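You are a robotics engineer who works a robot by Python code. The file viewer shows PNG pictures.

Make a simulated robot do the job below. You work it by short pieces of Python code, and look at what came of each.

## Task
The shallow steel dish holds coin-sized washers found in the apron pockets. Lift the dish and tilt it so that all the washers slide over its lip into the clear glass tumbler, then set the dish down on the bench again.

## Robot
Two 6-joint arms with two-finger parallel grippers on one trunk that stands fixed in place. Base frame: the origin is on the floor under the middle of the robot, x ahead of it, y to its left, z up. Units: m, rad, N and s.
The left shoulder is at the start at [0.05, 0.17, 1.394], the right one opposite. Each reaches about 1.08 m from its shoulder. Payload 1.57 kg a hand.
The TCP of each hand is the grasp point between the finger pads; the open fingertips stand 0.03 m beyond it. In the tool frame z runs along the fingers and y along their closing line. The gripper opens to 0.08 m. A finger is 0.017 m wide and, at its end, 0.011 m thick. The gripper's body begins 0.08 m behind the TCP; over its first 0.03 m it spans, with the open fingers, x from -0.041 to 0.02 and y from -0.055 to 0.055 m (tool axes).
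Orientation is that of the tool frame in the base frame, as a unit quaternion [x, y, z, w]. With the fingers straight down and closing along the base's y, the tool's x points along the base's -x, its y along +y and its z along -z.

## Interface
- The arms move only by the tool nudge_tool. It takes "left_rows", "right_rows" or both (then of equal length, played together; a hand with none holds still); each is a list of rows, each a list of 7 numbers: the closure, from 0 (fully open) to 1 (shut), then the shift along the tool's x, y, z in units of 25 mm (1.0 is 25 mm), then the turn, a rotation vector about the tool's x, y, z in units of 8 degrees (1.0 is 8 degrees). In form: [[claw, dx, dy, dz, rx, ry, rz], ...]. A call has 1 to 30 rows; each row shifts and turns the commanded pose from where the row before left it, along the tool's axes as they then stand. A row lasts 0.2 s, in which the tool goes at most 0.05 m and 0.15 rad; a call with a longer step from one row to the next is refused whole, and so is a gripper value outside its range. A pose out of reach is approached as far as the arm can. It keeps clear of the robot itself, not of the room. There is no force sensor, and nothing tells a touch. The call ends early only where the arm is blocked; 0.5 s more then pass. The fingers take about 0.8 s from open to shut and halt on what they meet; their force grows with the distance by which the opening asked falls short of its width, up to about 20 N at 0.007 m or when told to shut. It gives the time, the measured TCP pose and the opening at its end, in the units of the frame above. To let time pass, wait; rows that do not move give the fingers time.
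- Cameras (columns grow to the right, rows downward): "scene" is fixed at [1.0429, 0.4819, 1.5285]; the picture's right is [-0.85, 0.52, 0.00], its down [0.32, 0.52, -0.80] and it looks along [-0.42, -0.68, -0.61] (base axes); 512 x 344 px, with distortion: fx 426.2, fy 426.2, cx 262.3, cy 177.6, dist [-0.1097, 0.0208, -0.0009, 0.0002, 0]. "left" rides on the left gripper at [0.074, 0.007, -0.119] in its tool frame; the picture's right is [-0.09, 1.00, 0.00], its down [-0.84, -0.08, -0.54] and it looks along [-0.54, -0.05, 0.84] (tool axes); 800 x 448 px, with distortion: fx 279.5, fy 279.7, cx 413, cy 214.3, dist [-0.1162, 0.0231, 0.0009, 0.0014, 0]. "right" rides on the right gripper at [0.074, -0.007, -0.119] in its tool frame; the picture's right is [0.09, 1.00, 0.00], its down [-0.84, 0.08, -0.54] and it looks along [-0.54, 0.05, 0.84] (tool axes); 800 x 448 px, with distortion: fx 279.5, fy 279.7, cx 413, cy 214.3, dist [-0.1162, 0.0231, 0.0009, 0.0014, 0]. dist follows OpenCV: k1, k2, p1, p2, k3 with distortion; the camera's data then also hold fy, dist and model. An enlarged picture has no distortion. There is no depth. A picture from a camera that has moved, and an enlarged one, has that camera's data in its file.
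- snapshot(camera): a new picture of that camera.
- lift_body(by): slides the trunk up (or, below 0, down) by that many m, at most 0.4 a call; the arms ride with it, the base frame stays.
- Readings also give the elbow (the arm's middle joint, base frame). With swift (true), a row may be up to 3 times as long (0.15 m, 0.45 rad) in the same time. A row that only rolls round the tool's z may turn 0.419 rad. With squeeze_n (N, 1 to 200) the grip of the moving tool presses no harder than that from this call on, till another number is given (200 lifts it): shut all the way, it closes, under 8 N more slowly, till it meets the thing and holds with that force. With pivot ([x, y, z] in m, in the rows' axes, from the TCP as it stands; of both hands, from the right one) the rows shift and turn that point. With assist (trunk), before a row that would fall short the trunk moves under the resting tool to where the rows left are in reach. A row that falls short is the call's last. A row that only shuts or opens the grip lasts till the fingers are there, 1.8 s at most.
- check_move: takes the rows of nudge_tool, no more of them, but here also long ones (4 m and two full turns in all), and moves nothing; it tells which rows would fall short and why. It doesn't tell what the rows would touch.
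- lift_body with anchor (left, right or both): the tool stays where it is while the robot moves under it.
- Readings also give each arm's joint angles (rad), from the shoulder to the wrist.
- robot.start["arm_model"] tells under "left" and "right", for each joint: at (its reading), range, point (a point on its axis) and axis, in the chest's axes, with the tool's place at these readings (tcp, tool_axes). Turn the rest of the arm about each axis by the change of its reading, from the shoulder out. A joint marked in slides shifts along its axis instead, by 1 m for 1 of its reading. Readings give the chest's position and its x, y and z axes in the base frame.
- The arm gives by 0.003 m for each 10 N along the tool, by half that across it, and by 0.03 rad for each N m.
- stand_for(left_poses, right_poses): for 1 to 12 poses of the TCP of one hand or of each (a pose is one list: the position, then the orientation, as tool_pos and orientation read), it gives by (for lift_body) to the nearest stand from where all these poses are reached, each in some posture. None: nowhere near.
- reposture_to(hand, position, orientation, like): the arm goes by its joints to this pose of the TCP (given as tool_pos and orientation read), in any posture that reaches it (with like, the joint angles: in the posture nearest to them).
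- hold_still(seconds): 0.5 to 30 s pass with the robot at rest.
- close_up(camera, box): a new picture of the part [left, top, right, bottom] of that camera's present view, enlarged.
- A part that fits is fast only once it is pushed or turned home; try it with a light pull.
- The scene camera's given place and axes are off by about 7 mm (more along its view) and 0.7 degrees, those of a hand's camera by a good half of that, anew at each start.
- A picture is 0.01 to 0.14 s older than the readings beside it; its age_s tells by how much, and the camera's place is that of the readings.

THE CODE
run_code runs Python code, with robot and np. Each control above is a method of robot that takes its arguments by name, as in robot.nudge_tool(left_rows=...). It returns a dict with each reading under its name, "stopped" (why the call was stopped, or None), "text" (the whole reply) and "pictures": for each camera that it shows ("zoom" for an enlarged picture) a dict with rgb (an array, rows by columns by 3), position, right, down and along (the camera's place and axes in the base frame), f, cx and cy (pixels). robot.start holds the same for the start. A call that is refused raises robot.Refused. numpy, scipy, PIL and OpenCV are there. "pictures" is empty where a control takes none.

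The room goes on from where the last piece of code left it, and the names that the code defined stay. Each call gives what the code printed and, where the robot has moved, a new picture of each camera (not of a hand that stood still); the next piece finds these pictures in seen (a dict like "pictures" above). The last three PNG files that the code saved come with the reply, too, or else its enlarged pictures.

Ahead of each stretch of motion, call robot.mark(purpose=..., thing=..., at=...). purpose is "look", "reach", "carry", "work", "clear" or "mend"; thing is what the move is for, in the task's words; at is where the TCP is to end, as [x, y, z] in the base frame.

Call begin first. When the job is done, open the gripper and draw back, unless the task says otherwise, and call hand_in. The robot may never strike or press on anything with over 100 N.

Request:
begin()

```text
The code runs in /workdir/runs/start0.
time: 0.0
left_tool_pos: [0.7575, 0.2716, 1.172]
left_orientation: [0.001, 1.0, 0.0, 0.0]
left_gripper_width: 0.0798
left_joint angles: [0.143, 0.0, 0.138, 0.175, 0.0, -1.571, -0.143]
left_elbow: [0.6576, 0.2581, 1.3918]
right_tool_pos: [0.6276, -0.3453, 1.1723]
right_orientation: [0.0, 1.0, 0.001, -0.001]
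right_gripper_width: 0.0798
right_joint angles: [0.297, 0.0, 0.101, 0.101, 0.0, -1.571, -0.297]
right_elbow: [0.5285, -0.3154, 1.3936]
trunk travel left (down, up): [-0.899, 0.071]
chest position: [0.0017, 0.0003, 1.3927]
chest axes: [[1.0, 0.0, -0.0015], [0.0, 1.0, 0.0001], [0.0015, -0.0001, 1.0]]
at 0 s; pictures: scene, right, left
```

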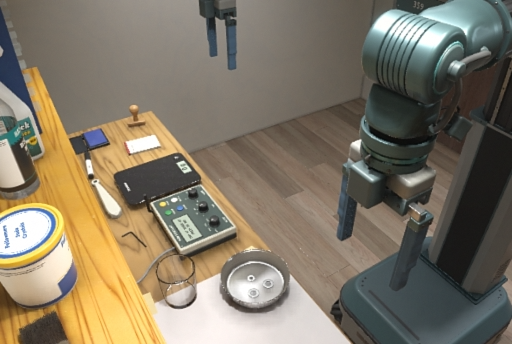

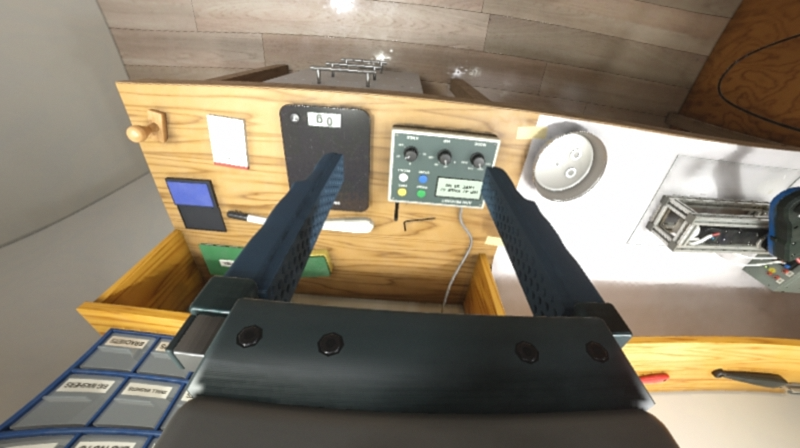

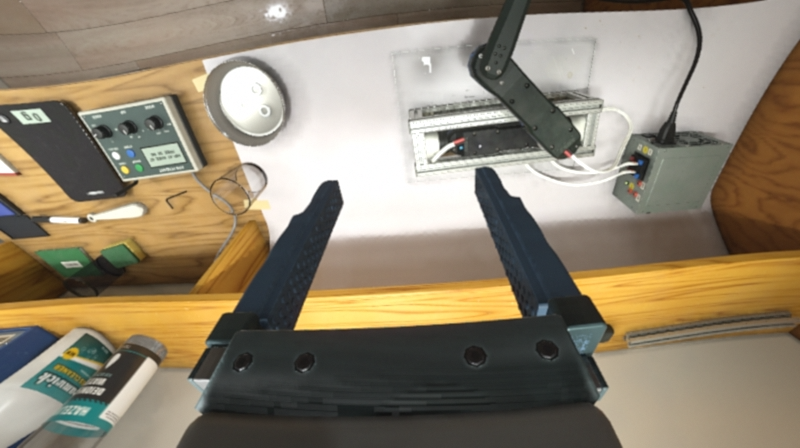

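```python
import numpy as np, cv2
from PIL import Image
print(robot.start.keys())
for k,v in robot.start['pictures'].items():
    print(k,{a:(b if a!='rgb' else b.shape) for a,b in v.items()})
print(robot.start['arm_model'])
z1=robot.close_up(camera='scene',box=[140,220,310,335])
z2=robot.close_up(camera='left',box=[170,40,330,230])
z3=robot.close_up(camera='right',box=[470,90,630,250])
for z in (z1,z2,z3):
    print({a:(b if a!='rgb' else b.shape) for a,b in z['pictures']['zoom'].items()})
```

```text
dict_keys(['stopped', 'text', 'time', 'left_tool_pos', 'left_orientation', 'left_gripper_width', 'left_joint angles', 'left_elbow', 'right_tool_pos', 'right_orientation', 'right_gripper_width', 'right_joint angles', 'right_elbow', 'trunk travel left (down, up)', 'chest position', 'chest axes', 'pictures', 'arm_model'])
scene {'position': array([1.0429, 0.4819, 1.5285]), 'right': array([-0.8528,  0.5223,  0.    ]), 'down': array([ 0.3164,  0.5166, -0.7956]), 'along': array([-0.4156, -0.6785, -0.6058]), 'f': 426.2, 'cx': 262.3, 'cy': 177.6, 'fy': 426.2, 'dist': array([-0.1097,  0.0208, -0.0009,  0.0002,  0.    ]), 'model': 'radial', 'age_s': 0.097, 'rgb': (344, 512, 3)}
right {'position': array([ 0.5544, -0.3537,  1.2918]), 'right': array([-9.340e-02,  9.956e-01, -2.000e-04]), 'down': array([0.8379, 0.0788, 0.5402]), 'along': array([ 0.5378,  0.0503, -0.8415]), 'f': 279.5, 'cx': 413.0, 'cy': 214.3, 'fy': 279.7, 'dist': array([-0.1162,  0.0231,  0.0009,  0.0014,  0.    ]), 'model': 'radial', 'age_s': 0.047, 'rgb': (448, 800, 3)}
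left {'position': array([0.6827, 0.279 , 1.2901]), 'right': array([9.350e-02, 9.957e-01, 8.000e-04]), 'down': array([ 0.8379, -0.0791,  0.5401]), 'along': array([ 0.5378, -0.0497, -0.8417]), 'f': 279.5, 'cx': 413.0, 'cy': 214.3, 'fy': 279.7, 'dist': array([-0.1162,  0.0231,  0.0009,  0.0014,  0.    ]), 'model': 'radial', 'age_s': 0.019, 'rgb': (448, 800, 3)}
{'left': {'at': [0.14242, 0.0, 0.1384, 0.17383, 0.0, -1.57045, -0.14224], 'range': [[-1.8675, 1.8675], [0.0, 0.0], [0.0, 0.24435], [0.0, 0.24435], [-2.86234, 2.86234], [-2.00713, 2.00713], [-3.00197, 3.00197]], 'point': [[0.0481, 0.1701, -0.1092], [0.0479, 0.1702, 0.0008], [0.4622, 0.2295, 0.0014], [0.654, 0.257, 0.0017], [0.654, 0.257, 0.0017], [0.753, 0.2712, 0.0018], [0.7532, 0.2712, -0.0632]], 'axis': [[-0.0015, 0.0001, 1.0], [0.0, 0.0, 0.0], [0.9899, 0.1419, 0.0015], [0.9899, 0.1419, 0.0015], [-0.9899, -0.1419, -0.0015], [0.1419, -0.9899, 0.0003], [-0.0019, 0.0001, 1.0]], 'slides': [False, False, True, True, False, False, False], 'tcp': [0.7535, 0.2712, -0.2182], 'tool_axes': [[-1.0, 0.0, -0.0019], [0.0, 1.0, -0.0001], [0.0019, -0.0001, -1.0]]}, 'right': {'at': [0.29636, 0.00017, 0.10053, 0.10053, 0.00017, -1.57045, -0.29636], 'range': [[-1.8675, 1.8675], [0.0, 0.0], [0.0, 0.24435], [0.0, 0.24435], [-2.86234, 2.86234], [-2.00713, 2.00713], [-3.00197, 3.00197]], 'point': [[0.0481, -0.1699, -0.1092], [0.0479, -0.1698, 0.0008], [0.4119, -0.281, 0.0014], [0.5273, -0.3162, 0.0015], [0.5273, -0.3162, 0.0015], [0.6229, -0.3454, 0.0017], [0.6231, -0.3454, -0.0633]], 'axis': [[0.0015, -0.0001, -1.0], [0.0, 0.0, 0.0], [0.9564, -0.292, 0.0015], [0.9564, -0.292, 0.0015], [0.9564, -0.292, 0.0015], [-0.292, -0.9564, -0.0004], [0.0019, -0.0001, -1.0]], 'slides': [False, False, True, True, False, False, False], 'tcp': [0.6234,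 -0.3454, -0.2183], 'tool_axes': [[-1.0, 0.0, -0.0019], [-0.0001, 1.0, -0.0001], [0.0019, -0.0001, -1.0]]}}
{'position': array([1.0429, 0.4819, 1.5285]), 'right': array([-0.8528,  0.5223,  0.    ]), 'down': array([ 0.3164,  0.5166, -0.7956]), 'along': array([-0.4156, -0.6785, -0.6058]), 'f': 1237.9, 'cx': 367.7, 'cy': -123.5, 'age_s': 0.097, 'rgb': (346, 512, 3)}
{'position': array([0.6827, 0.279 , 1.2901]), 'right': array([9.350e-02, 9.957e-01, 8.000e-04]), 'down': array([ 0.8379, -0.0791,  0.5401]), 'along': array([ 0.5378, -0.0497, -0.8417]), 'f': 577.2, 'cx': 774.7, 'cy': 412.9, 'age_s': 0.019, 'rgb': (448, 800, 3)}
{'position': array([ 0.5544, -0.3537,  1.2918]), 'right': array([-9.340e-02,  9.956e-01, -2.000e-04]), 'down': array([0.8379, 0.0788, 0.5402]), 'along': array([ 0.5378,  0.0503, -0.8415]), 'f': 716.4, 'cx': 21.7, 'cy': 350.2, 'age_s': 0.047, 'rgb': (448, 800, 3)}
at 0 s; pictures: 002_zoom.png, 003_zoom.png, 004_zoom.png
```

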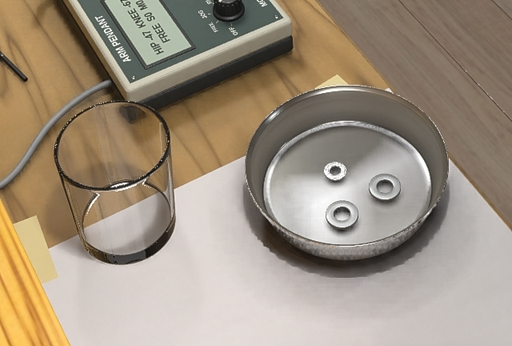

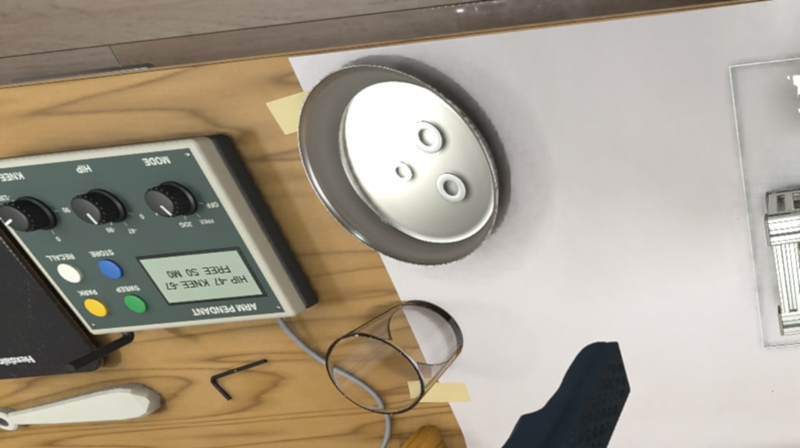

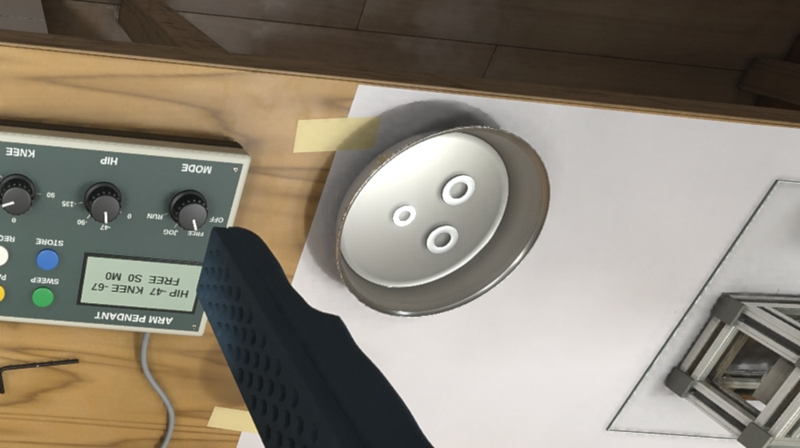

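```python
from scipy.spatial.transform import Rotation as Rot
from scipy.optimize import least_squares
def ray(p,u,v):
    if 'dist' in p and p.get('dist') is not None:
        K=np.array([[p['f'],0,p['cx']],[0,p.get('fy',p['f']),p['cy']],[0,0,1]])
        x,y=cv2.undistortPointsIter(np.array([[[u,v]]],float),K,np.array(p['dist']),None,None,(3,100,1e-9))[0,0]
    else:
        x=(u-p['cx'])/p['f']; y=(v-p['cy'])/p['f']
    d=x*np.array(p['right'])+y*np.array(p['down'])+np.array(p['along'])
    return np.array(p['position']),d/np.linalg.norm(d)
def proj(p,X):
    X=np.atleast_2d(X)-np.array(p['position'])
    c=np.stack([X@p['right'],X@p['down'],X@p['along']],1)
    if p.get('dist') is not None:
        K=np.array([[p['f'],0,p['cx']],[0,p.get('fy',p['f']),p['cy']],[0,0,1]])
        return cv2.projectPoints(c,np.zeros(3),np.zeros(3),K,np.array(p['dist']))[0][:,0]
    return np.stack([p['cx']+p['f']*c[:,0]/c[:,2],p['cy']+p['f']*c[:,1]/c[:,2]],1)
def tri(obs):
    A=np.zeros((3,3));b=np.zeros(3);rs=[]
    for p,u,v in obs:
        o,d=ray(p,u,v);M=np.eye(3)-np.outer(d,d);A+=M;b+=M@o;rs.append((o,M))
    X=np.linalg.solve(A,b)
    return X,[round(float(np.linalg.norm(M@(X-o))),4) for o,M in rs]
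def onz(p,u,v,z):
    o,d=ray(p,u,v);return o+d*(z-o[2])/d[2]
S,L,R=[z['pictures']['zoom'] for z in (z1,z2,z3)]
np.set_printoptions(precision=4,suppress=True)
for nm,s,l,r in [('small',(335.5,171),(403.5,171.5),(404,215.5)),('w1',(385,186),(429,136),(458,189.5)),('w2',(341.5,213.5),(452,187),(442,239))]:
    print(nm,tri([(S,*s),(L,*l),(R,*r)]),tri([(L,*l),(R,*r)]))
print('paper corner',tri([(L,289,57),(R,358,85)]))
print('tape corner',tri([(L,266,103),(R,297,120)]))
zs=[robot.close_up(camera='scene',box=[212,240,302,320])['pictures']['zoom'],robot.close_up(camera='scene',box=[135,240,225,320])['pictures']['zoom'],robot.close_up(camera='left',box=[180,140,310,225])['pictures']['zoom']]
for z in zs: print({a:(b if a!='rgb' else b.shape) for a,b in z.items()})
```

```text
small (array([ 0.7411, -0.0452,  0.7767]), [0.0095, 0.0078, 0.0062]) (array([ 0.7411, -0.04  ,  0.7695]), [0.0036, 0.0036])
w1 (array([ 0.717 , -0.013 ,  0.7772]), [0.0096, 0.0083, 0.006]) (array([ 0.7169, -0.0074,  0.7696]), [0.0036, 0.0036])
w2 (array([ 0.757 , -0.0088,  0.7774]), [0.0094, 0.0074, 0.0063]) (array([ 0.7568, -0.0035,  0.7708]), [0.0036, 0.0036])
paper corner (array([ 0.6529, -0.1023,  0.7545]), [0.0037, 0.0037])
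tape corner (array([ 0.6815, -0.1384,  0.7544]), [0.0039, 0.0039])
{'position': array([1.0429, 0.4819, 1.5285]), 'right': array([-0.8528,  0.5223,  0.    ]), 'down': array([ 0.3164,  0.5166, -0.7956]), 'along': array([-0.4156, -0.6785, -0.6058]), 'f': 1796.1, 'cx': 278.8, 'cy': -263.7, 'age_s': 0.097, 'rgb': (346, 512, 3)}
{'position': array([1.0429, 0.4819, 1.5285]), 'right': array([-0.8528,  0.5223,  0.    ]), 'down': array([ 0.3164,  0.5166, -0.7956]), 'along': array([-0.4156, -0.6785, -0.6058]), 'f': 1771.4, 'cx': 604.4, 'cy': -260.5, 'age_s': 0.097, 'rgb': (346, 512, 3)}
{'position': array([0.6827, 0.279 , 1.2901]), 'right': array([0.0935, 0.9957, 0.0008]), 'down': array([ 0.8379, -0.0791,  0.5401]), 'along': array([ 0.5378, -0.0497, -0.8417]), 'f': 1340.5, 'cx': 1267.3, 'cy': 392.9, 'age_s': 0.019, 'rgb': (448, 800, 3)}
at 0 s; pictures: 005_zoom.png, 006_zoom.png, 007_zoom.png
```

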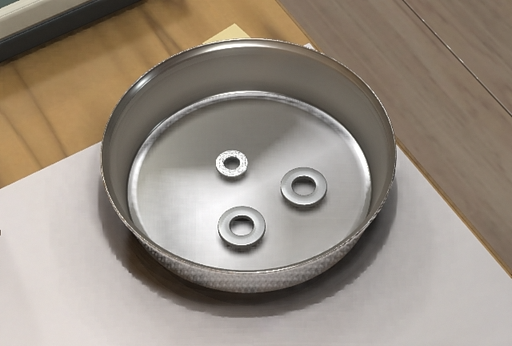

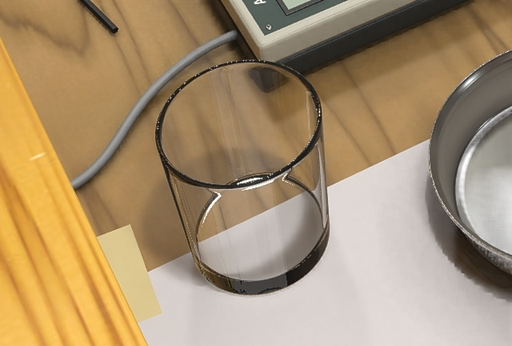

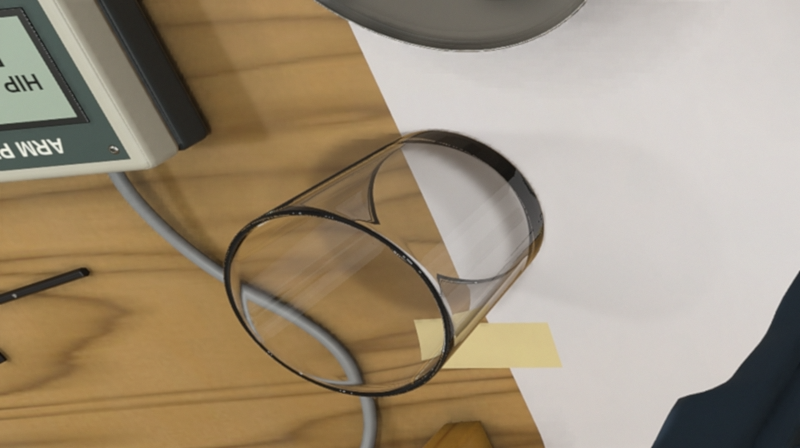

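```python
def cu(cam,box): return robot.close_up(camera=cam,box=box)['pictures']['zoom']
S2=cu('scene',[100,160,250,260]); L2=cu('left',[60,70,280,220]); R2=cu('right',[370,105,560,255])
for rows in ([[0,0,0,1,0,0,0]],[[0,0,0,2,0,0,0]]*2,[[0,0,0,2,0,0,0]]*7):
    print(robot.check_move(left_rows=rows)['text'])
```

```text
left hand would fall short: row 1 (row 1: the arm can't take that pose from this posture; short by 0.025 m and 0.0 rad; no clear posture reaches the last pose from here; with assist the robot looks for a place from which the rows are in reach)
left hand would fall short: row 1, 2 (row 1: the arm can't take that pose from this posture; short by 0.049 m and 0.0 rad; the last pose is in reach with the trunk moved by -0.1 m; with assist the robot looks for a place from which the rows are in reach)
left hand would fall short: row 1, 2, 3, 4, 5, 6, 7 (row 1: the arm can't take that pose from this posture; short by 0.049 m and 0.0 rad; the last pose is in reach with the trunk moved by -0.35 m; with assist the robot looks for a place from which the rows are in reach)
at 0 s; pictures: scene, 008_zoom.png, 009_zoom.png, 010_zoom.png
```

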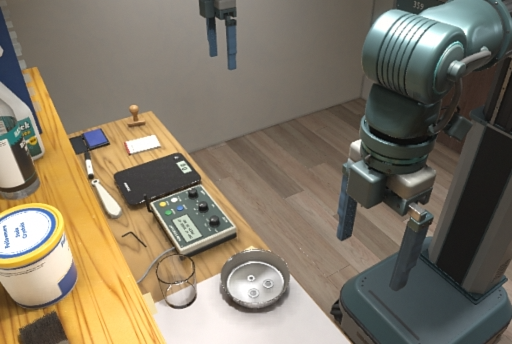

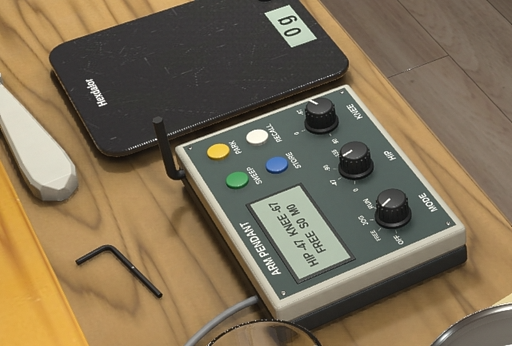

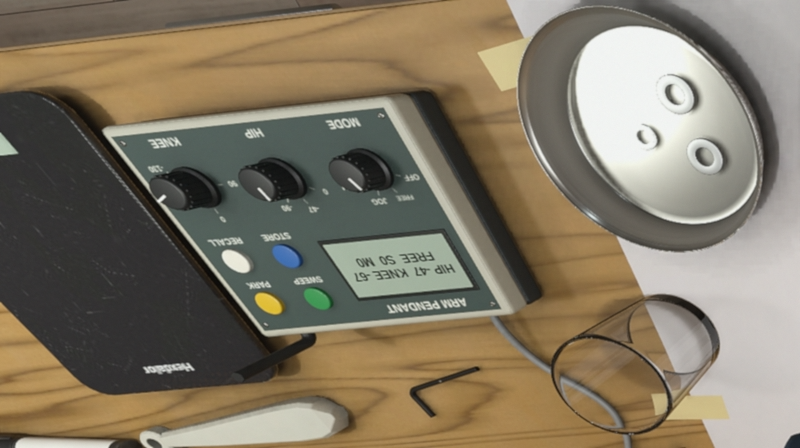

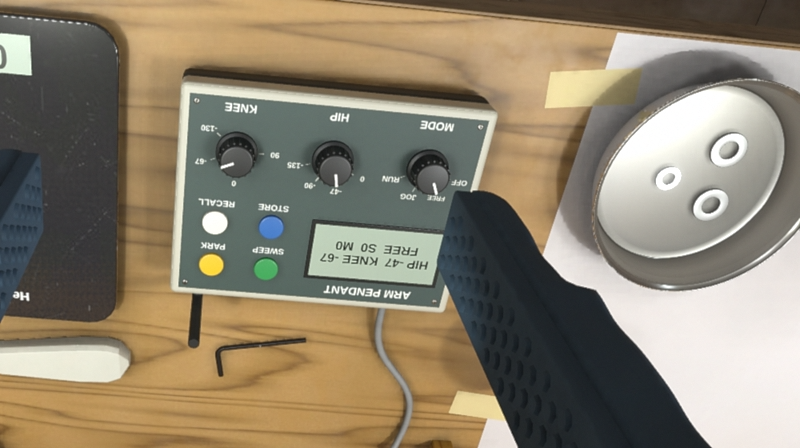

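```python
S0,L0,R0=[robot.start['pictures'][k] for k in ('scene','left','right')]
Sd,St,Lt=zs
corr={
 'small':[('s',Sd,231.5,163),('l',L2,647,136),('r',R2,668,178)],
 'w1':[('s',Sd,303.5,186.5),('l',L2,675,93.5),('r',R2,728.5,149.5)],
 'w2':[('s',Sd,242,226),('l',L2,705,155.5),('r',R2,710.5,204.5)],
 'white':[('s',S2,257,136),('l',L2,236,261),('r',R2,214.5,223)],
 'yellow':[('s',S2,217.5,150.5),('l',L2,268,304),('r',R2,211,265)],
 'blue':[('s',S2,276.5,163.5),('l',L2,286,256.5),('r',R2,271,227)],
 'green':[('s',S2,236.5,178.5),('l',L2,317,299),('r',R2,265.5,268.5)],
 'scr1':[('s',S2,450,223),('l',L2,381,115),('r',R2,481,127)],
 'scr2':[('s',S2,283,293),('l',L2,493,304),('r',R2,434,301)],
 'scr3':[('s',S2,342,92.5),('l',L2,123,143),('r',R2,196.5,100)],
 'scr4':[('s',S2,190,148),('l',L2,266,324),('r',R2,185.5,281)],
 'allen1':[('s',S2,161,295),('l',L2,479,369),('r',R2,306,340)],
 'allen2':[('s',S2,77,262),('l',L2,434,415),('r',R2,221,376)],
 'tape1':[('s',Sd,235,24),('l',L2,478,53),('r',R2,549,72)],
 'tape2':[('l',L2,502,90),('r',R2,545,108)],
 'tape3':[('s',St,130,224),('l',Lt,414,320),('r',R2,457,391)],
 'tape4':[('s',St,161,314),('l',Lt,549,323)],
}
def adj(p,x):
    q=dict(p);Rm=Rot.from_rotvec(x[3:6]).as_matrix()
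    q['position']=np.array(p['position'])+x[:3]
    for k in('right','down','along'): q[k]=Rm@np.array(p[k])
    return q
names=list(corr)
X0=np.array([tri([(p,u,v) for c,p,u,v in corr[n]])[0] for n in names])
ci={'s':0,'l':1,'r':2}
def res(x):
    cams=x[:18].reshape(3,6);X=x[18:].reshape(-1,3);r=[]
    for i,n in enumerate(names):
        for c,p,u,v in corr[n]:
            r+=list((proj(adj(p,cams[ci[c]]),X[i])[0]-[u,v])/1.0)
    r+=list(cams[0,:3]/0.005)+list(cams[0,3:]/0.008)
    for k in(1,2): r+=list(cams[k,:3]/0.0025)+list(cams[k,3:]/0.0045)
    t=[X[names.index(n),2] for n in('tape1','tape2','tape3','tape4')]
    r+=list((np.array(t)-np.mean(t))/0.0005)
    return np.array(r)
sol=least_squares(res,np.r_[np.zeros(18),X0.ravel()],loss='soft_l1')
cams=sol.x[:18].reshape(3,6);print(cams);print(np.abs(sol.fun).max(),np.sqrt((sol.fun**2).mean()))
for n,X in zip(names,sol.x[18:].reshape(-1,3)):print(n,X)
As=lambda p:adj(p,cams[0]);Al=lambda p:adj(p,cams[1]);Ar=lambda p:adj(p,cams[2])
def fitcircle(obs,x0):
    def r(x):
        out=[]
        for p,pts in obs:
            t=np.linspace(0,2*np.pi,1440)
            C=proj(p,np.stack([x[0]+x[3]*np.cos(t),x[1]+x[3]*np.sin(t),x[2]+0*t],1))
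            for u,v in pts:
                d=np.linalg.norm(C-[u,v],axis=1);i=d.argmin();a=C[(i+1)%1439]-C[i-1];a/=np.linalg.norm(a)
                e=np.array([u,v])-C[i];out.append(a[0]*e[1]-a[1]*e[0])
        return np.array(out)
    s=least_squares(r,x0,diff_step=1e-4);return s.x,np.sqrt((s.fun**2).mean())
print('dish rim',fitcircle([(As(Sd),[(101,160),(250,39),(397,155),(250,272),(140,78),(350,70),(140,236),(360,232)]),(Al(L2),[(517,95),(585,5),(690,251),(764,170),(550,176),(700,45)]),(Ar(R),[(337,250),(410,316),(549,195),(478,126),(380,168),(510,268)])],[0.74,-0.02,0.8,0.075]))
print('dish floor',fitcircle([(As(Sd),[(128,185),(250,92),(371,185),(165,120),(335,120)]),(Al(L2),[(569,85),(620,25),(605,183),(700,224)]),(Ar(R),[(508,185),(400,286),(470,255),(490,141)])],[0.74,-0.02,0.77,0.065]))
print('glass rim',fitcircle([(As(St),[(156,130),(250,60),(323,112),(230,189),(180,85),(300,162)]),(Al(Lt),[(224,275),(290,207),(453,335),(380,396),(280,362),(400,250)])],[0.85,-0.07,0.85,0.035]))
print('glass base',fitcircle([(As(St),[(250,295),(215,285),(300,280),(329,232)]),(Al(Lt),[(435,129),(500,157),(544,220),(475,140)])],[0.85,-0.07,0.76,0.035]))
```

```text
[[-0.0015  0.0032 -0.0034  0.0059 -0.0069 -0.0115]
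 [-0.0026 -0.      0.0012 -0.0003  0.0007 -0.0019]
 [ 0.0042 -0.0007 -0.0003 -0.0014  0.0007 -0.002 ]]
2.628782863410038 0.5178463222879384
small [ 0.741  -0.043   0.7708]
w1 [ 0.7172 -0.0104  0.7714]
w2 [ 0.7571 -0.0062  0.7714]
white [ 0.7904 -0.3528  0.799 ]
yellow [ 0.8227 -0.353   0.7993]
blue [ 0.7903 -0.3145  0.799 ]
green [ 0.8225 -0.3149  0.7989]
scr1 [ 0.7093 -0.1894  0.7972]
scr2 [ 0.8394 -0.1907  0.7962]
scr3 [ 0.7093 -0.3701  0.796 ]
scr4 [ 0.8387 -0.3702  0.7964]
allen1 [ 0.9055 -0.2717  0.7581]
allen2 [ 0.9464 -0.3371  0.7582]
tape1 [ 0.6816 -0.1399  0.7555]
tape2 [ 0.705  -0.1361  0.7558]
tape3 [ 0.9455 -0.139   0.7556]
tape4 [ 0.9522 -0.078   0.7557]
dish rim (array([ 0.739 , -0.0282,  0.7971,  0.0749]), np.float64(1.443569084583646))
dish floor (array([ 0.7393, -0.0288,  0.7662,  0.0639]), np.float64(1.3699341104472924))
glass rim (array([ 0.8909, -0.0925,  0.848 ,  0.0404]), np.float64(1.0856279391188604))
glass base (array([ -15.2678,  155.4874, -490.7994,  516.5979]), np.float64(13.483889886511717))
at 0 s; pictures: none, as the robot has not moved
```

```python
def planeline(p,a,b):
    o,d1=ray(p,*a);_,d2=ray(p,*b);n=np.cross(d1,d2);return n/np.linalg.norm(n),o
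def lineX(o1,o2,ys=(-0.4,0,0.4)):
    n1,p1=planeline(*o1);n2,p2=planeline(*o2)
    return np.array([np.linalg.solve(np.array([n1,n2,[0,1,0]]),[n1@p1,n2@p2,y]) for y in ys])
print('shelf edge',lineX((As(S0),(37,68),(165,343)),(Al(L0),(190,294),(780,253))))
a=cu('scene',[0,40,260,344]); b=cu('left',[130,170,400,330]); c=cu('right',[380,190,800,420])
```

```text
shelf edge [[ 0.9883 -0.4     0.9984]
 [ 0.9894  0.      0.9997]
 [ 0.9906  0.4     1.001 ]]
at 0 s; pictures: 015_zoom.png, 016_zoom.png, 017_zoom.png
```

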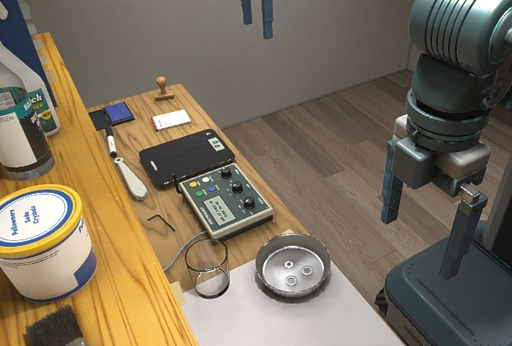

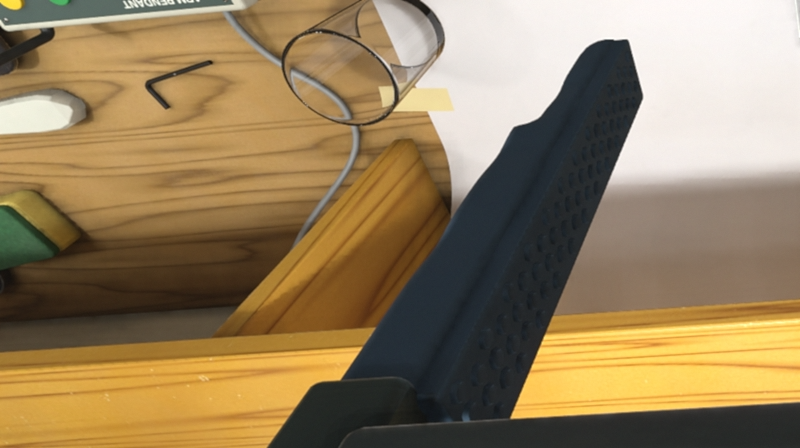

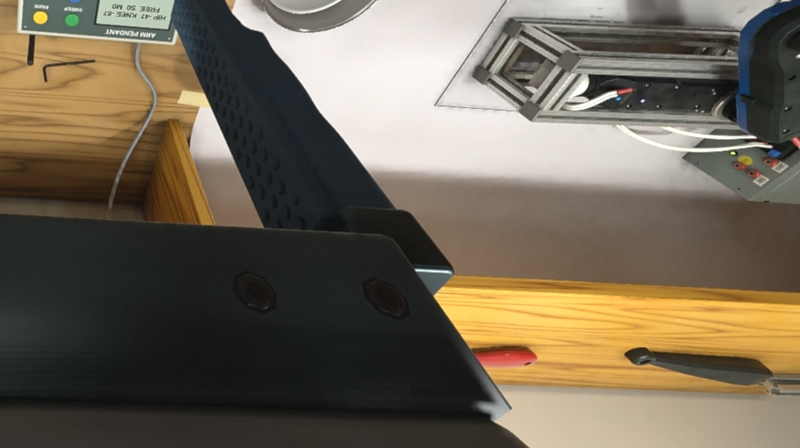

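```python
Lr=cu('left',[380,0,660,200]); Rr=cu('right',[620,140,800,290])
```

```text
at 0 s; pictures: 018_zoom.png, 019_zoom.png
```

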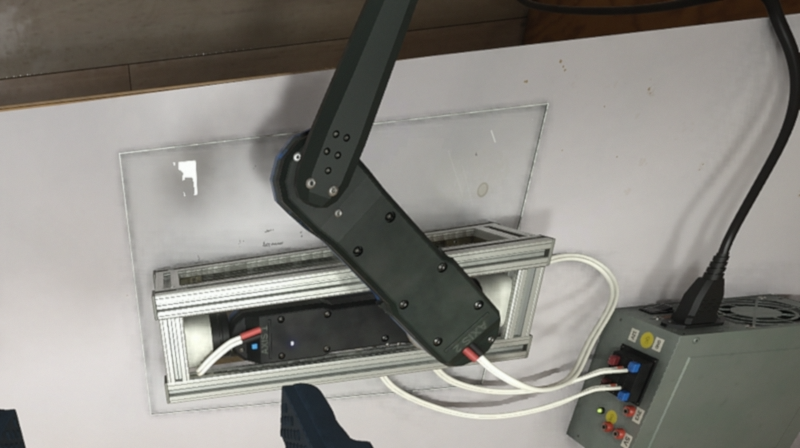

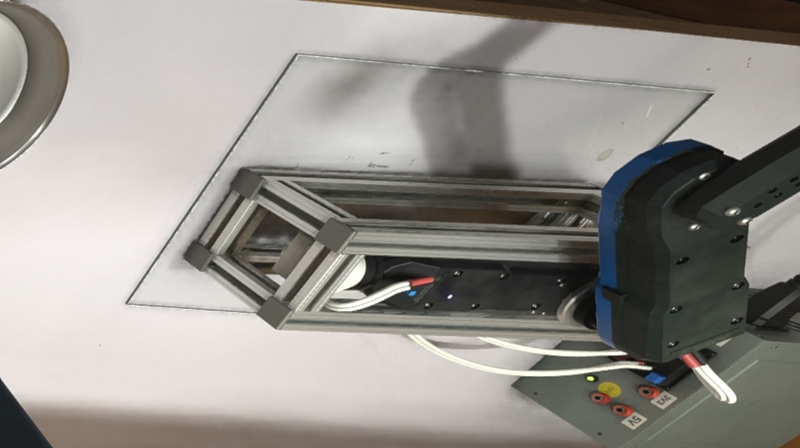

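```python
for n,l,r in [('plate',(119,152),(296,54)),('plate2',(548,103),(713,93)),('frame top front',(154,293),(336,218)),('frame top back',(166,400),(277,328)),('led',(292,343),(450,297)),('screwA',(297,157),(704,176)),('screwB',(310,183),(733,212)),('screwC',(338,213),(694,227)),('wire',(470,354),(688,358)),('s',(404,304),(674,343))]:
    print(n,tri([(Al(Lr),*l),(Ar(Rr),*r)]))
def circ(c,r,n=200):
    t=np.linspace(0,2*np.pi,n);return np.stack([c[0]+r*np.cos(t),c[1]+r*np.sin(t),c[2]+0*t],1)
def overlay(p,curves,name,s=2):
    im=cv2.resize(np.ascontiguousarray(p['rgb']),None,fx=s,fy=s,interpolation=cv2.INTER_CUBIC)
    for C in curves:
        for u,v in proj(p,C): 
            if abs(u)<5000 and abs(v)<5000: cv2.circle(im,(int(round((u+.5)*s)),int(round((v+.5)*s))),1,(255,0,0),-1)
    Image.fromarray(im).save(name)
cur=[circ([0.739,-0.0282,0.7971],0.0749,80),circ([0.739,-0.0282,0.769],0.0635,80),circ([0.739,-0.0282,0.7555],0.065,80),circ([0.8909,-0.0925,0.848],0.0404,60),circ([0.8909,-0.0925,0.7555],0.037,60)]
overlay(As(S),cur,'o1.png');overlay(Al(L2),cur,'o2.png');overlay(Ar(R),cur,'o3.png')
```

```text
plate (array([0.6919, 0.2416, 0.7548]), [0.0006, 0.0006])
plate2 (array([0.6922, 0.6002, 0.7499]), [0.0013, 0.0013])
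frame top front (array([0.7898, 0.2627, 0.8372]), [0.0014, 0.0014])
frame top back (array([0.881 , 0.2641, 0.8538]), [0.0005, 0.0005])
led (array([0.8381, 0.3733, 0.856 ]), [0.0001, 0.0001])
screwA (array([0.7015, 0.36  , 0.9121]), [0.0005, 0.0005])
screwB (array([0.7146, 0.3641, 0.9312]), [0.0007, 0.0007])
screwC (array([0.735 , 0.3871, 0.9129]), [0.0006, 0.0006])
wire (array([0.8387, 0.4919, 0.9113]), [0.0001, 0.0001])
s (array([0.8029, 0.4298, 0.9281]), [0.0106, 0.0106])
at 0 s; pictures: o1.png, o2.png, o3.png
```

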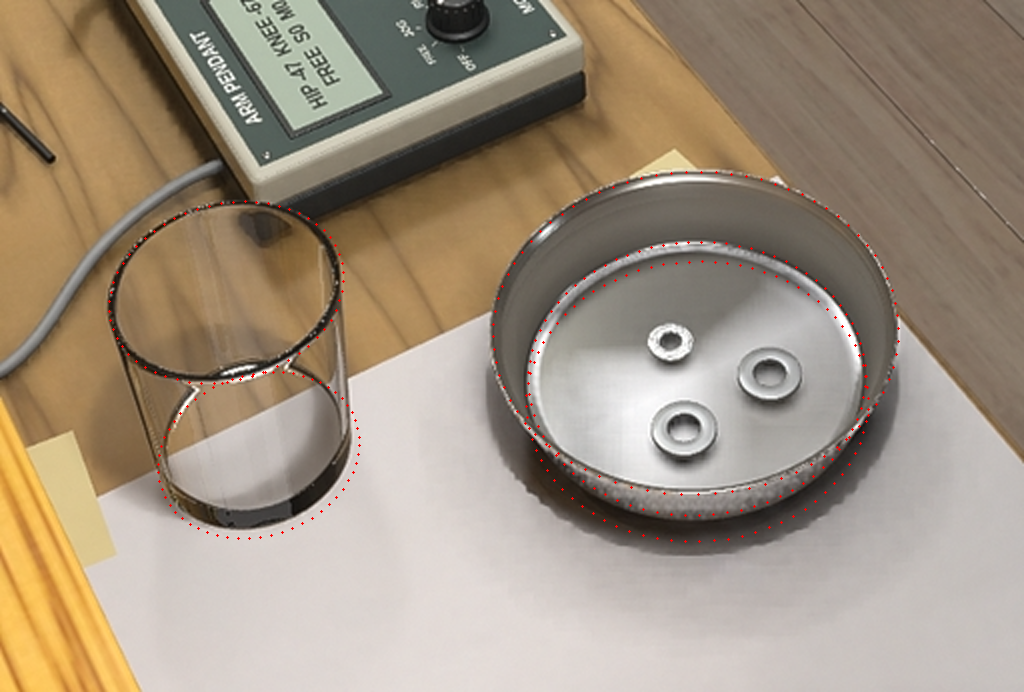

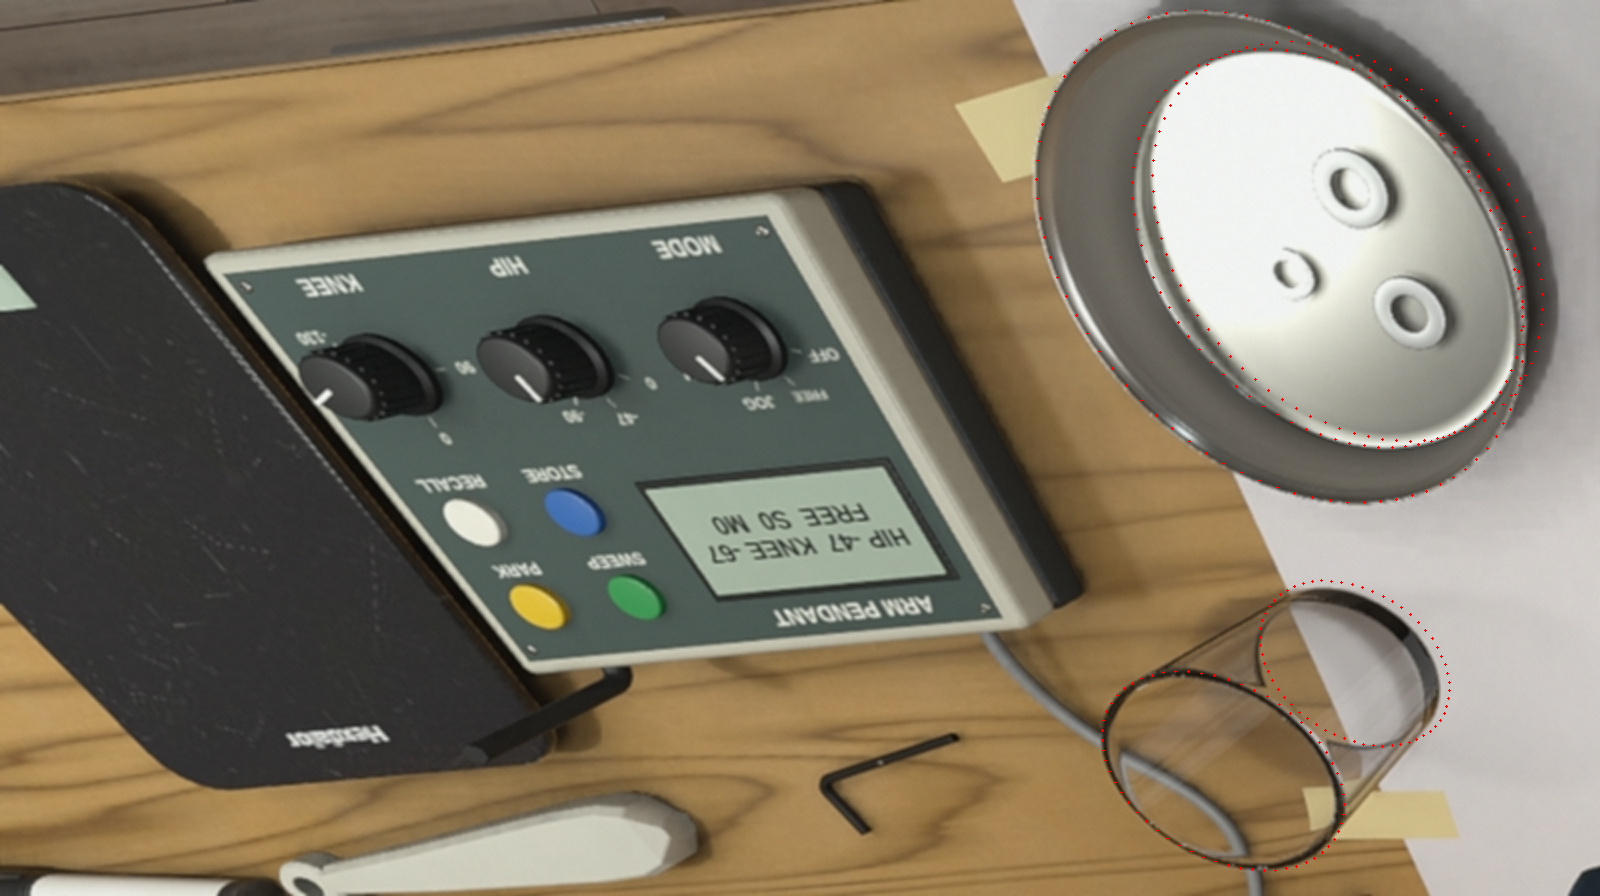

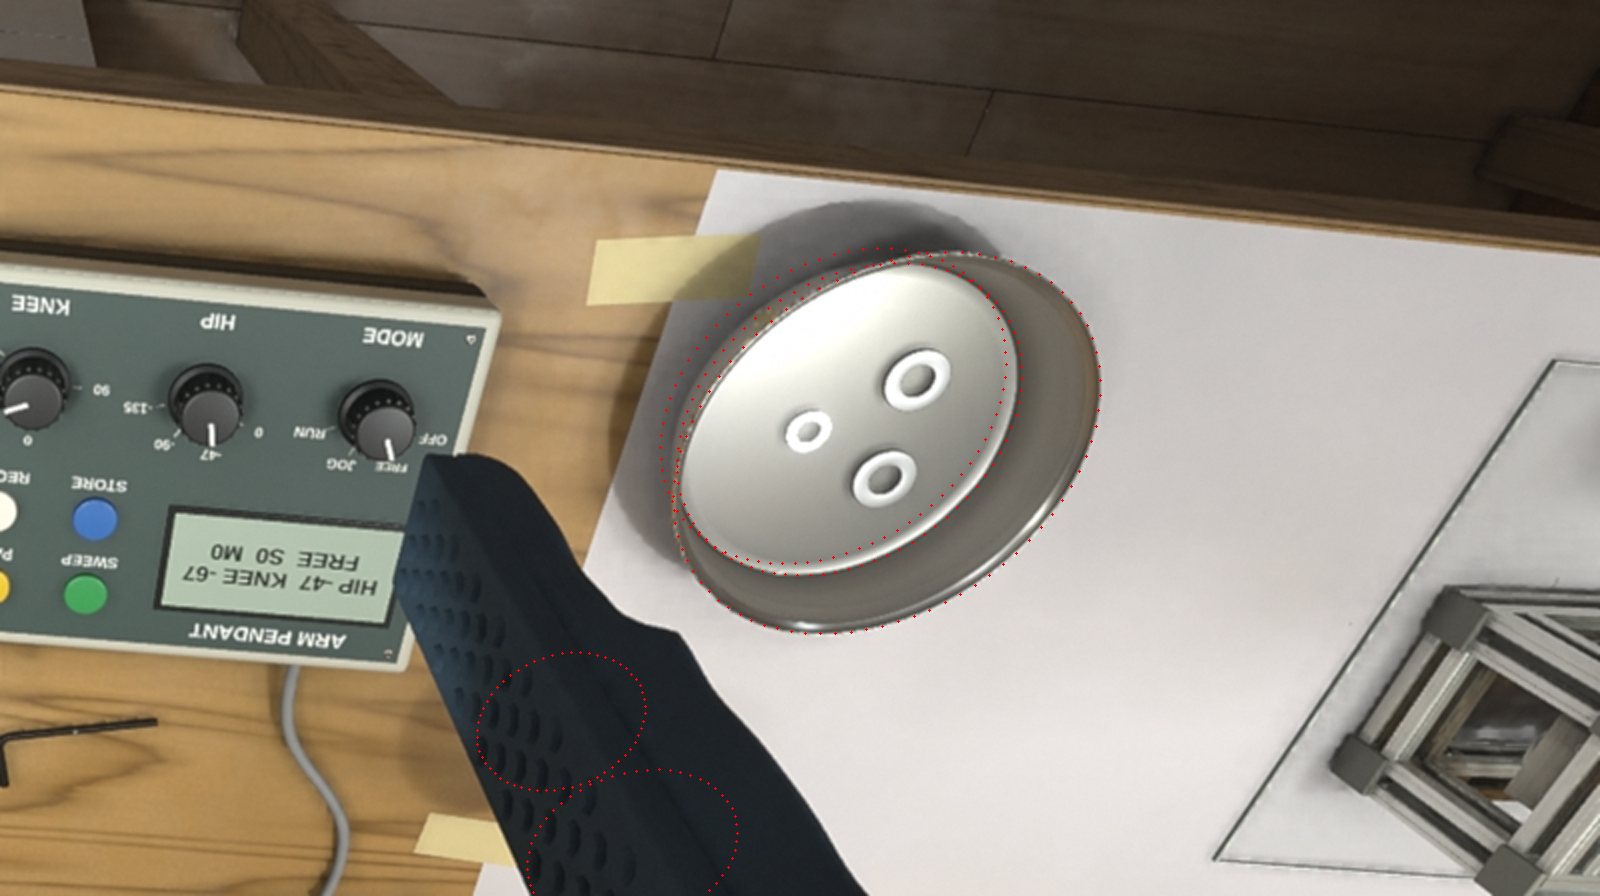

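```python
Ld=cu('left',[195,52,305,150]); Rd=cu('right',[515,115,620,210])
overlay(Al(Ld),[],'o1.png');overlay(Ar(Rd),[],'o2.png');overlay(As(Sd),[],'o3.png',3)
```

```text
at 0 s; pictures: o1.png, o2.png, o3.png
```

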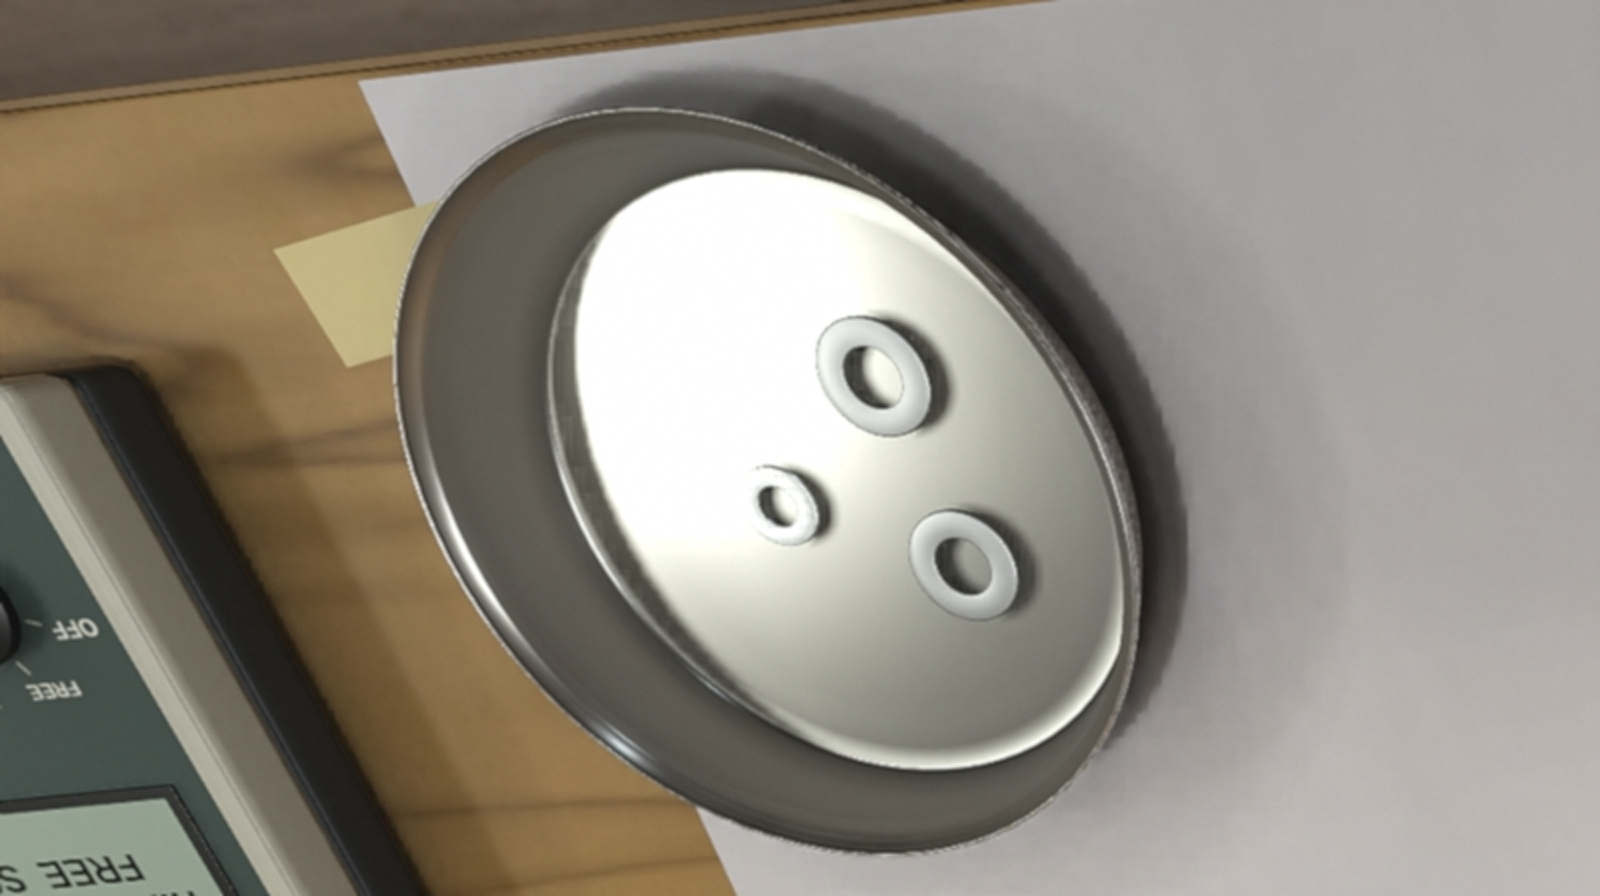

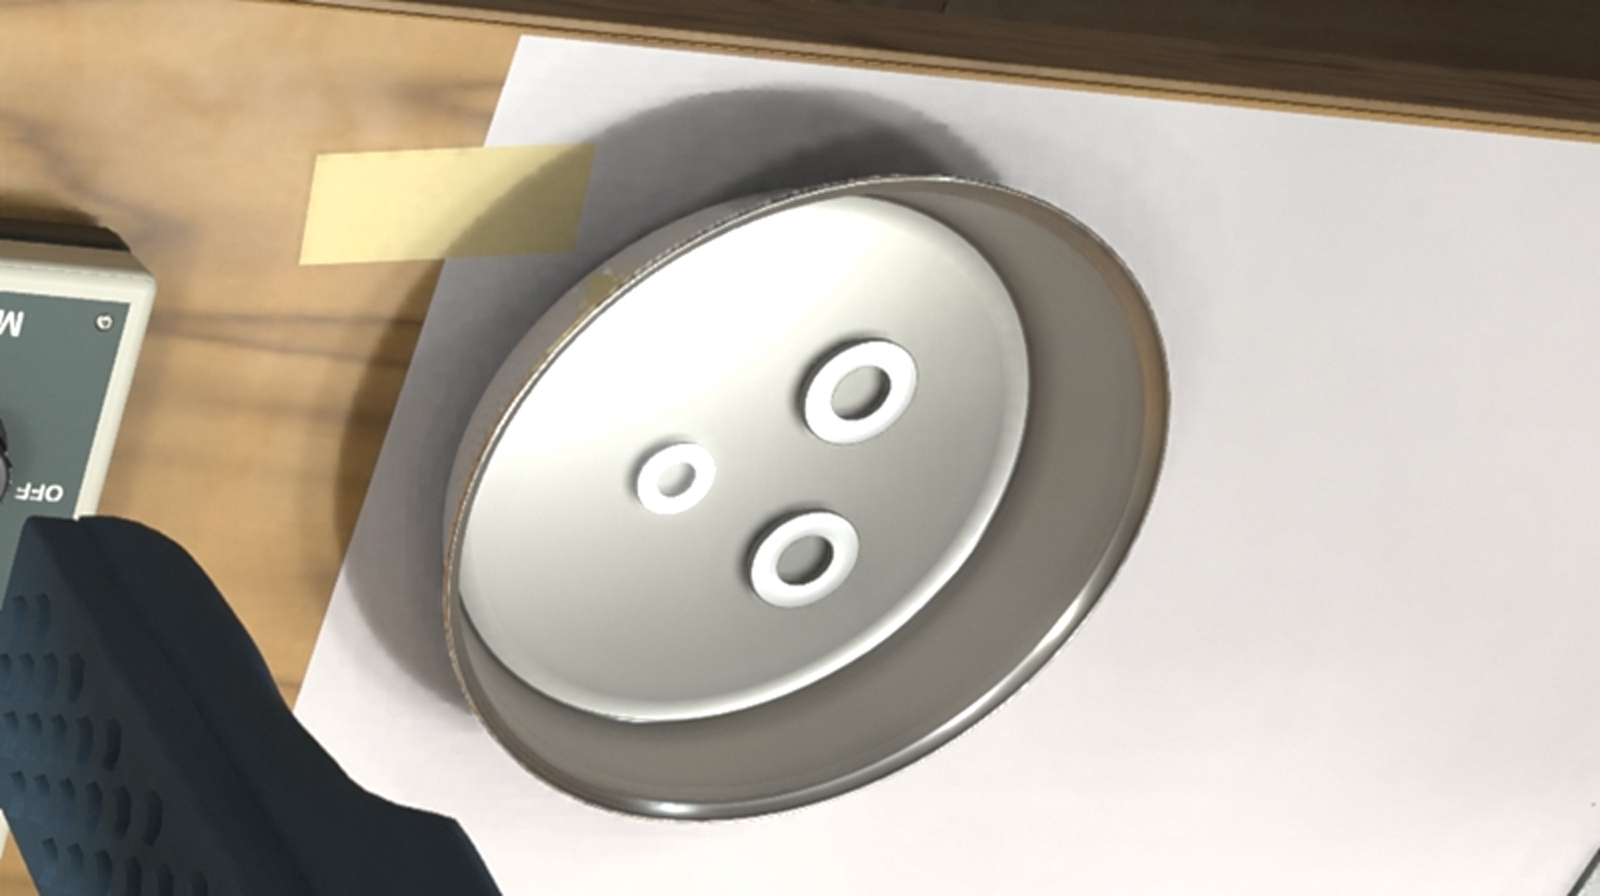

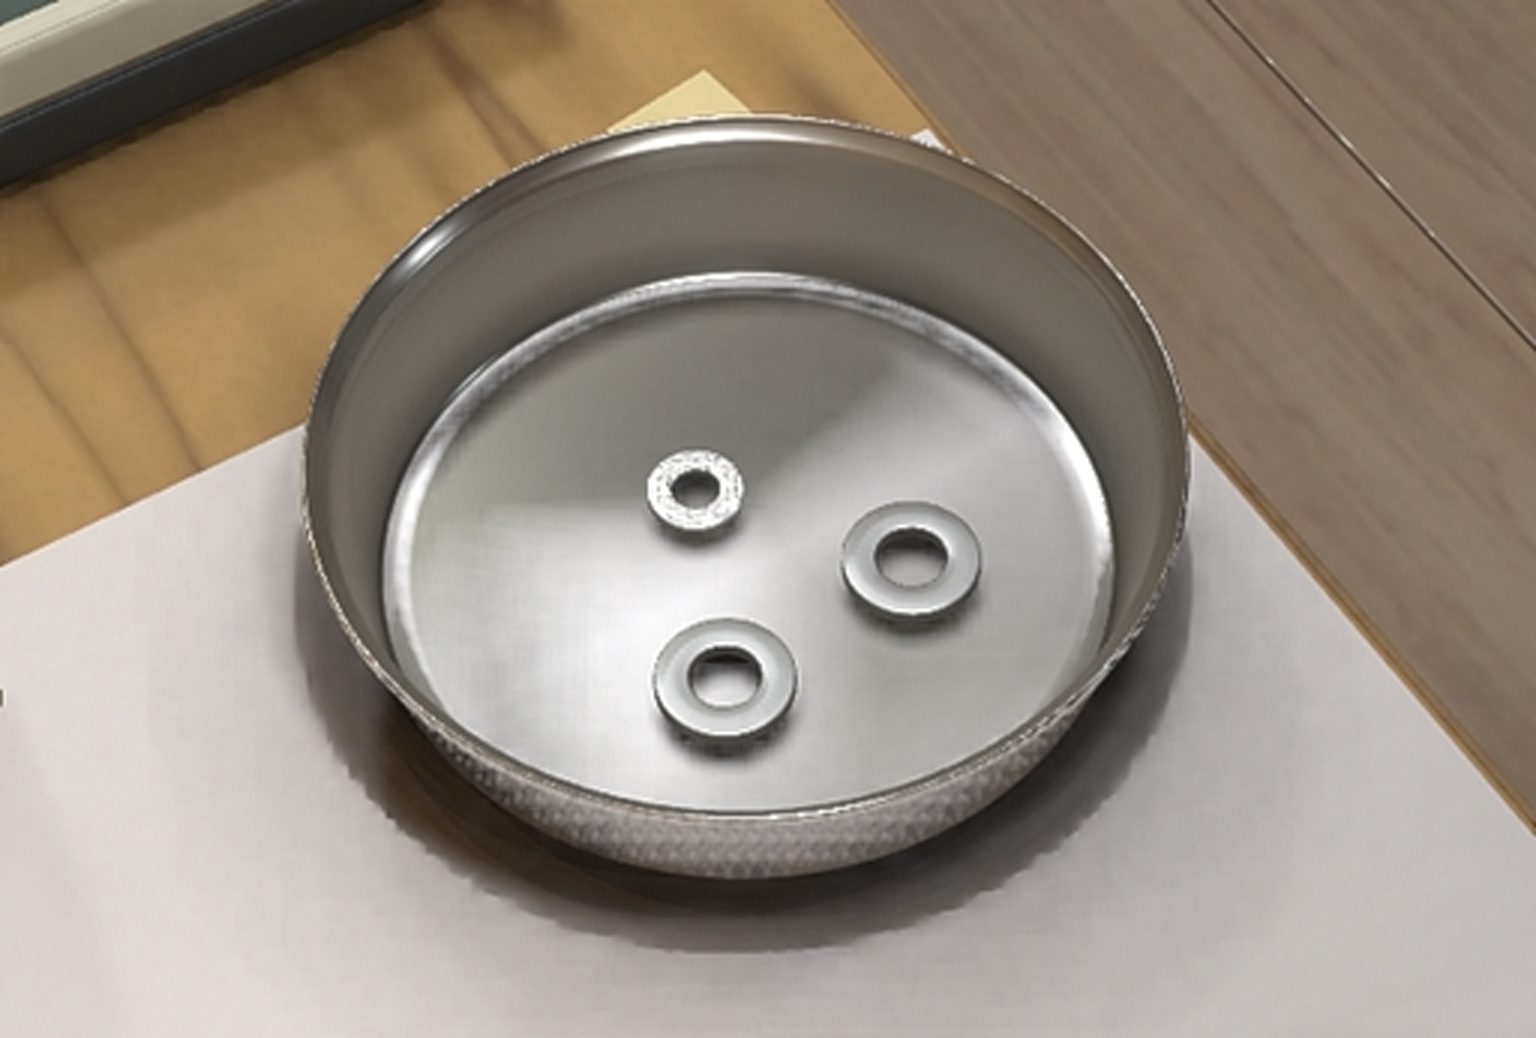

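```python
def sc(pts,s): return [((u+.5)/s-.5,(v+.5)/s-.5) for u,v in pts]
def fitcircle(obs,x0,fixed={}):
    x0=np.array(x0,float);free=[i for i in range(4) if i not in fixed]
    def full(y):
        x=x0.copy();x[free]=y
        for k,v in fixed.items():x[k]=v
        return x
    def r(y):
        x=full(y);out=[]
        for p,pts in obs:
            for u,v in pts:
                P=onz(p,u,v,x[2]);out.append(np.hypot(*(P[:2]-x[:2]))-x[3])
        return np.array(out)*1000
    s=least_squares(r,x0[free]);return full(s.x),np.sqrt((s.fun**2).mean())
rimL=sc([(393,375),(635,106),(460,180),(900,855),(695,808),(500,645),(1060,795),(1136,600),(850,165),(1050,345)],2)
rimR=sc([(1171,400),(920,176),(1090,232),(710,821),(1000,706),(1120,570),(520,765),(445,610),(640,275),(510,405)],2)
rimS=sc([(302,480),(760,113),(1190,465),(750,820),(440,215),(1060,215),(400,698),(1100,676)],3)
print('rim',fitcircle([(Al(Ld),rimL),(Ar(Rd),rimR),(As(Sd),rimS)],[0.74,-0.02,0.8,0.075]))
flL=sc([(547,385),(750,169),(620,210),(935,771),(750,715),(620,590),(1080,712)],2)
flR=sc([(1030,385),(950,222),(650,723),(520,678),(850,665),(980,540)],2)
flS=sc([(383,580),(750,270),(1116,570),(500,355),(1000,352)],3)
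print('floor',fitcircle([(Al(Ld),flL),(Ar(Rd),flR),(As(Sd),flS)],[0.74,-0.02,0.77,0.065]))
gS=[(155,130),(250,59),(324,112),(230,190),(179,85),(301,163)];gL=[(223,275),(290,206),(454,335),(380,397),(279,363),(401,249)]
print('glass',fitcircle([(As(St),gS),(Al(Lt),gL)],[0.89,-0.09,0.85,0.04]))

LW=0.22
def pose(r,h): return np.array(r[h+'_tool_pos']),Rot.from_quat(r[h+'_orientation']).as_matrix()
def wrist(p,Rm): return p-LW*Rm[:,2]
def toolR(az,ang):
    # tool leaning: ang>0 -> fingers point down and toward d
    d=np.array([np.cos(az),np.sin(az),0]);k=np.array([0,0,1.])
    z=np.sin(ang)*d-np.cos(ang)*k;y=np.cos(ang)*d+np.sin(ang)*k
    return np.stack([np.cross(y,z),y,z],1)
def torows(p,Rm,poses,claws):
    rows=[]
    for (q,Q),c in zip(poses,claws):
        rows.append([float(c)]+[float(v) for v in Rm.T@(q-p)/0.025]+[float(v) for v in Rot.from_matrix(Rm.T@Q).as_rotvec()/np.radians(8)]);p,Rm=q,Q
    return rows
def ease(n):
    s=np.arange(1,n+1)/n;return s*s*(3-2*s)
def wpath(p,Rm,Wxy,Q,n):
    W0=wrist(p,Rm);W1=np.r_[Wxy[:2],W0[2]];rv=Rot.from_matrix(Rm.T@Q).as_rotvec();out=[]
    for s in ease(n):
        Rs=Rm@Rot.from_rotvec(rv*s).as_matrix();out.append((W0+(W1-W0)*s+LW*Rs[:,2],Rs))
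    return out
```

```text
rim (array([ 0.7395, -0.0284,  0.7979,  0.0752]), np.float64(0.44480894729093734))
floor (array([ 0.7396, -0.0282,  0.7689,  0.0634]), np.float64(0.45953888387395103))
glass (array([ 0.8909, -0.0924,  0.8482,  0.0409]), np.float64(0.4831699506280778))
at 0 s; pictures: none, as the robot has not moved
```

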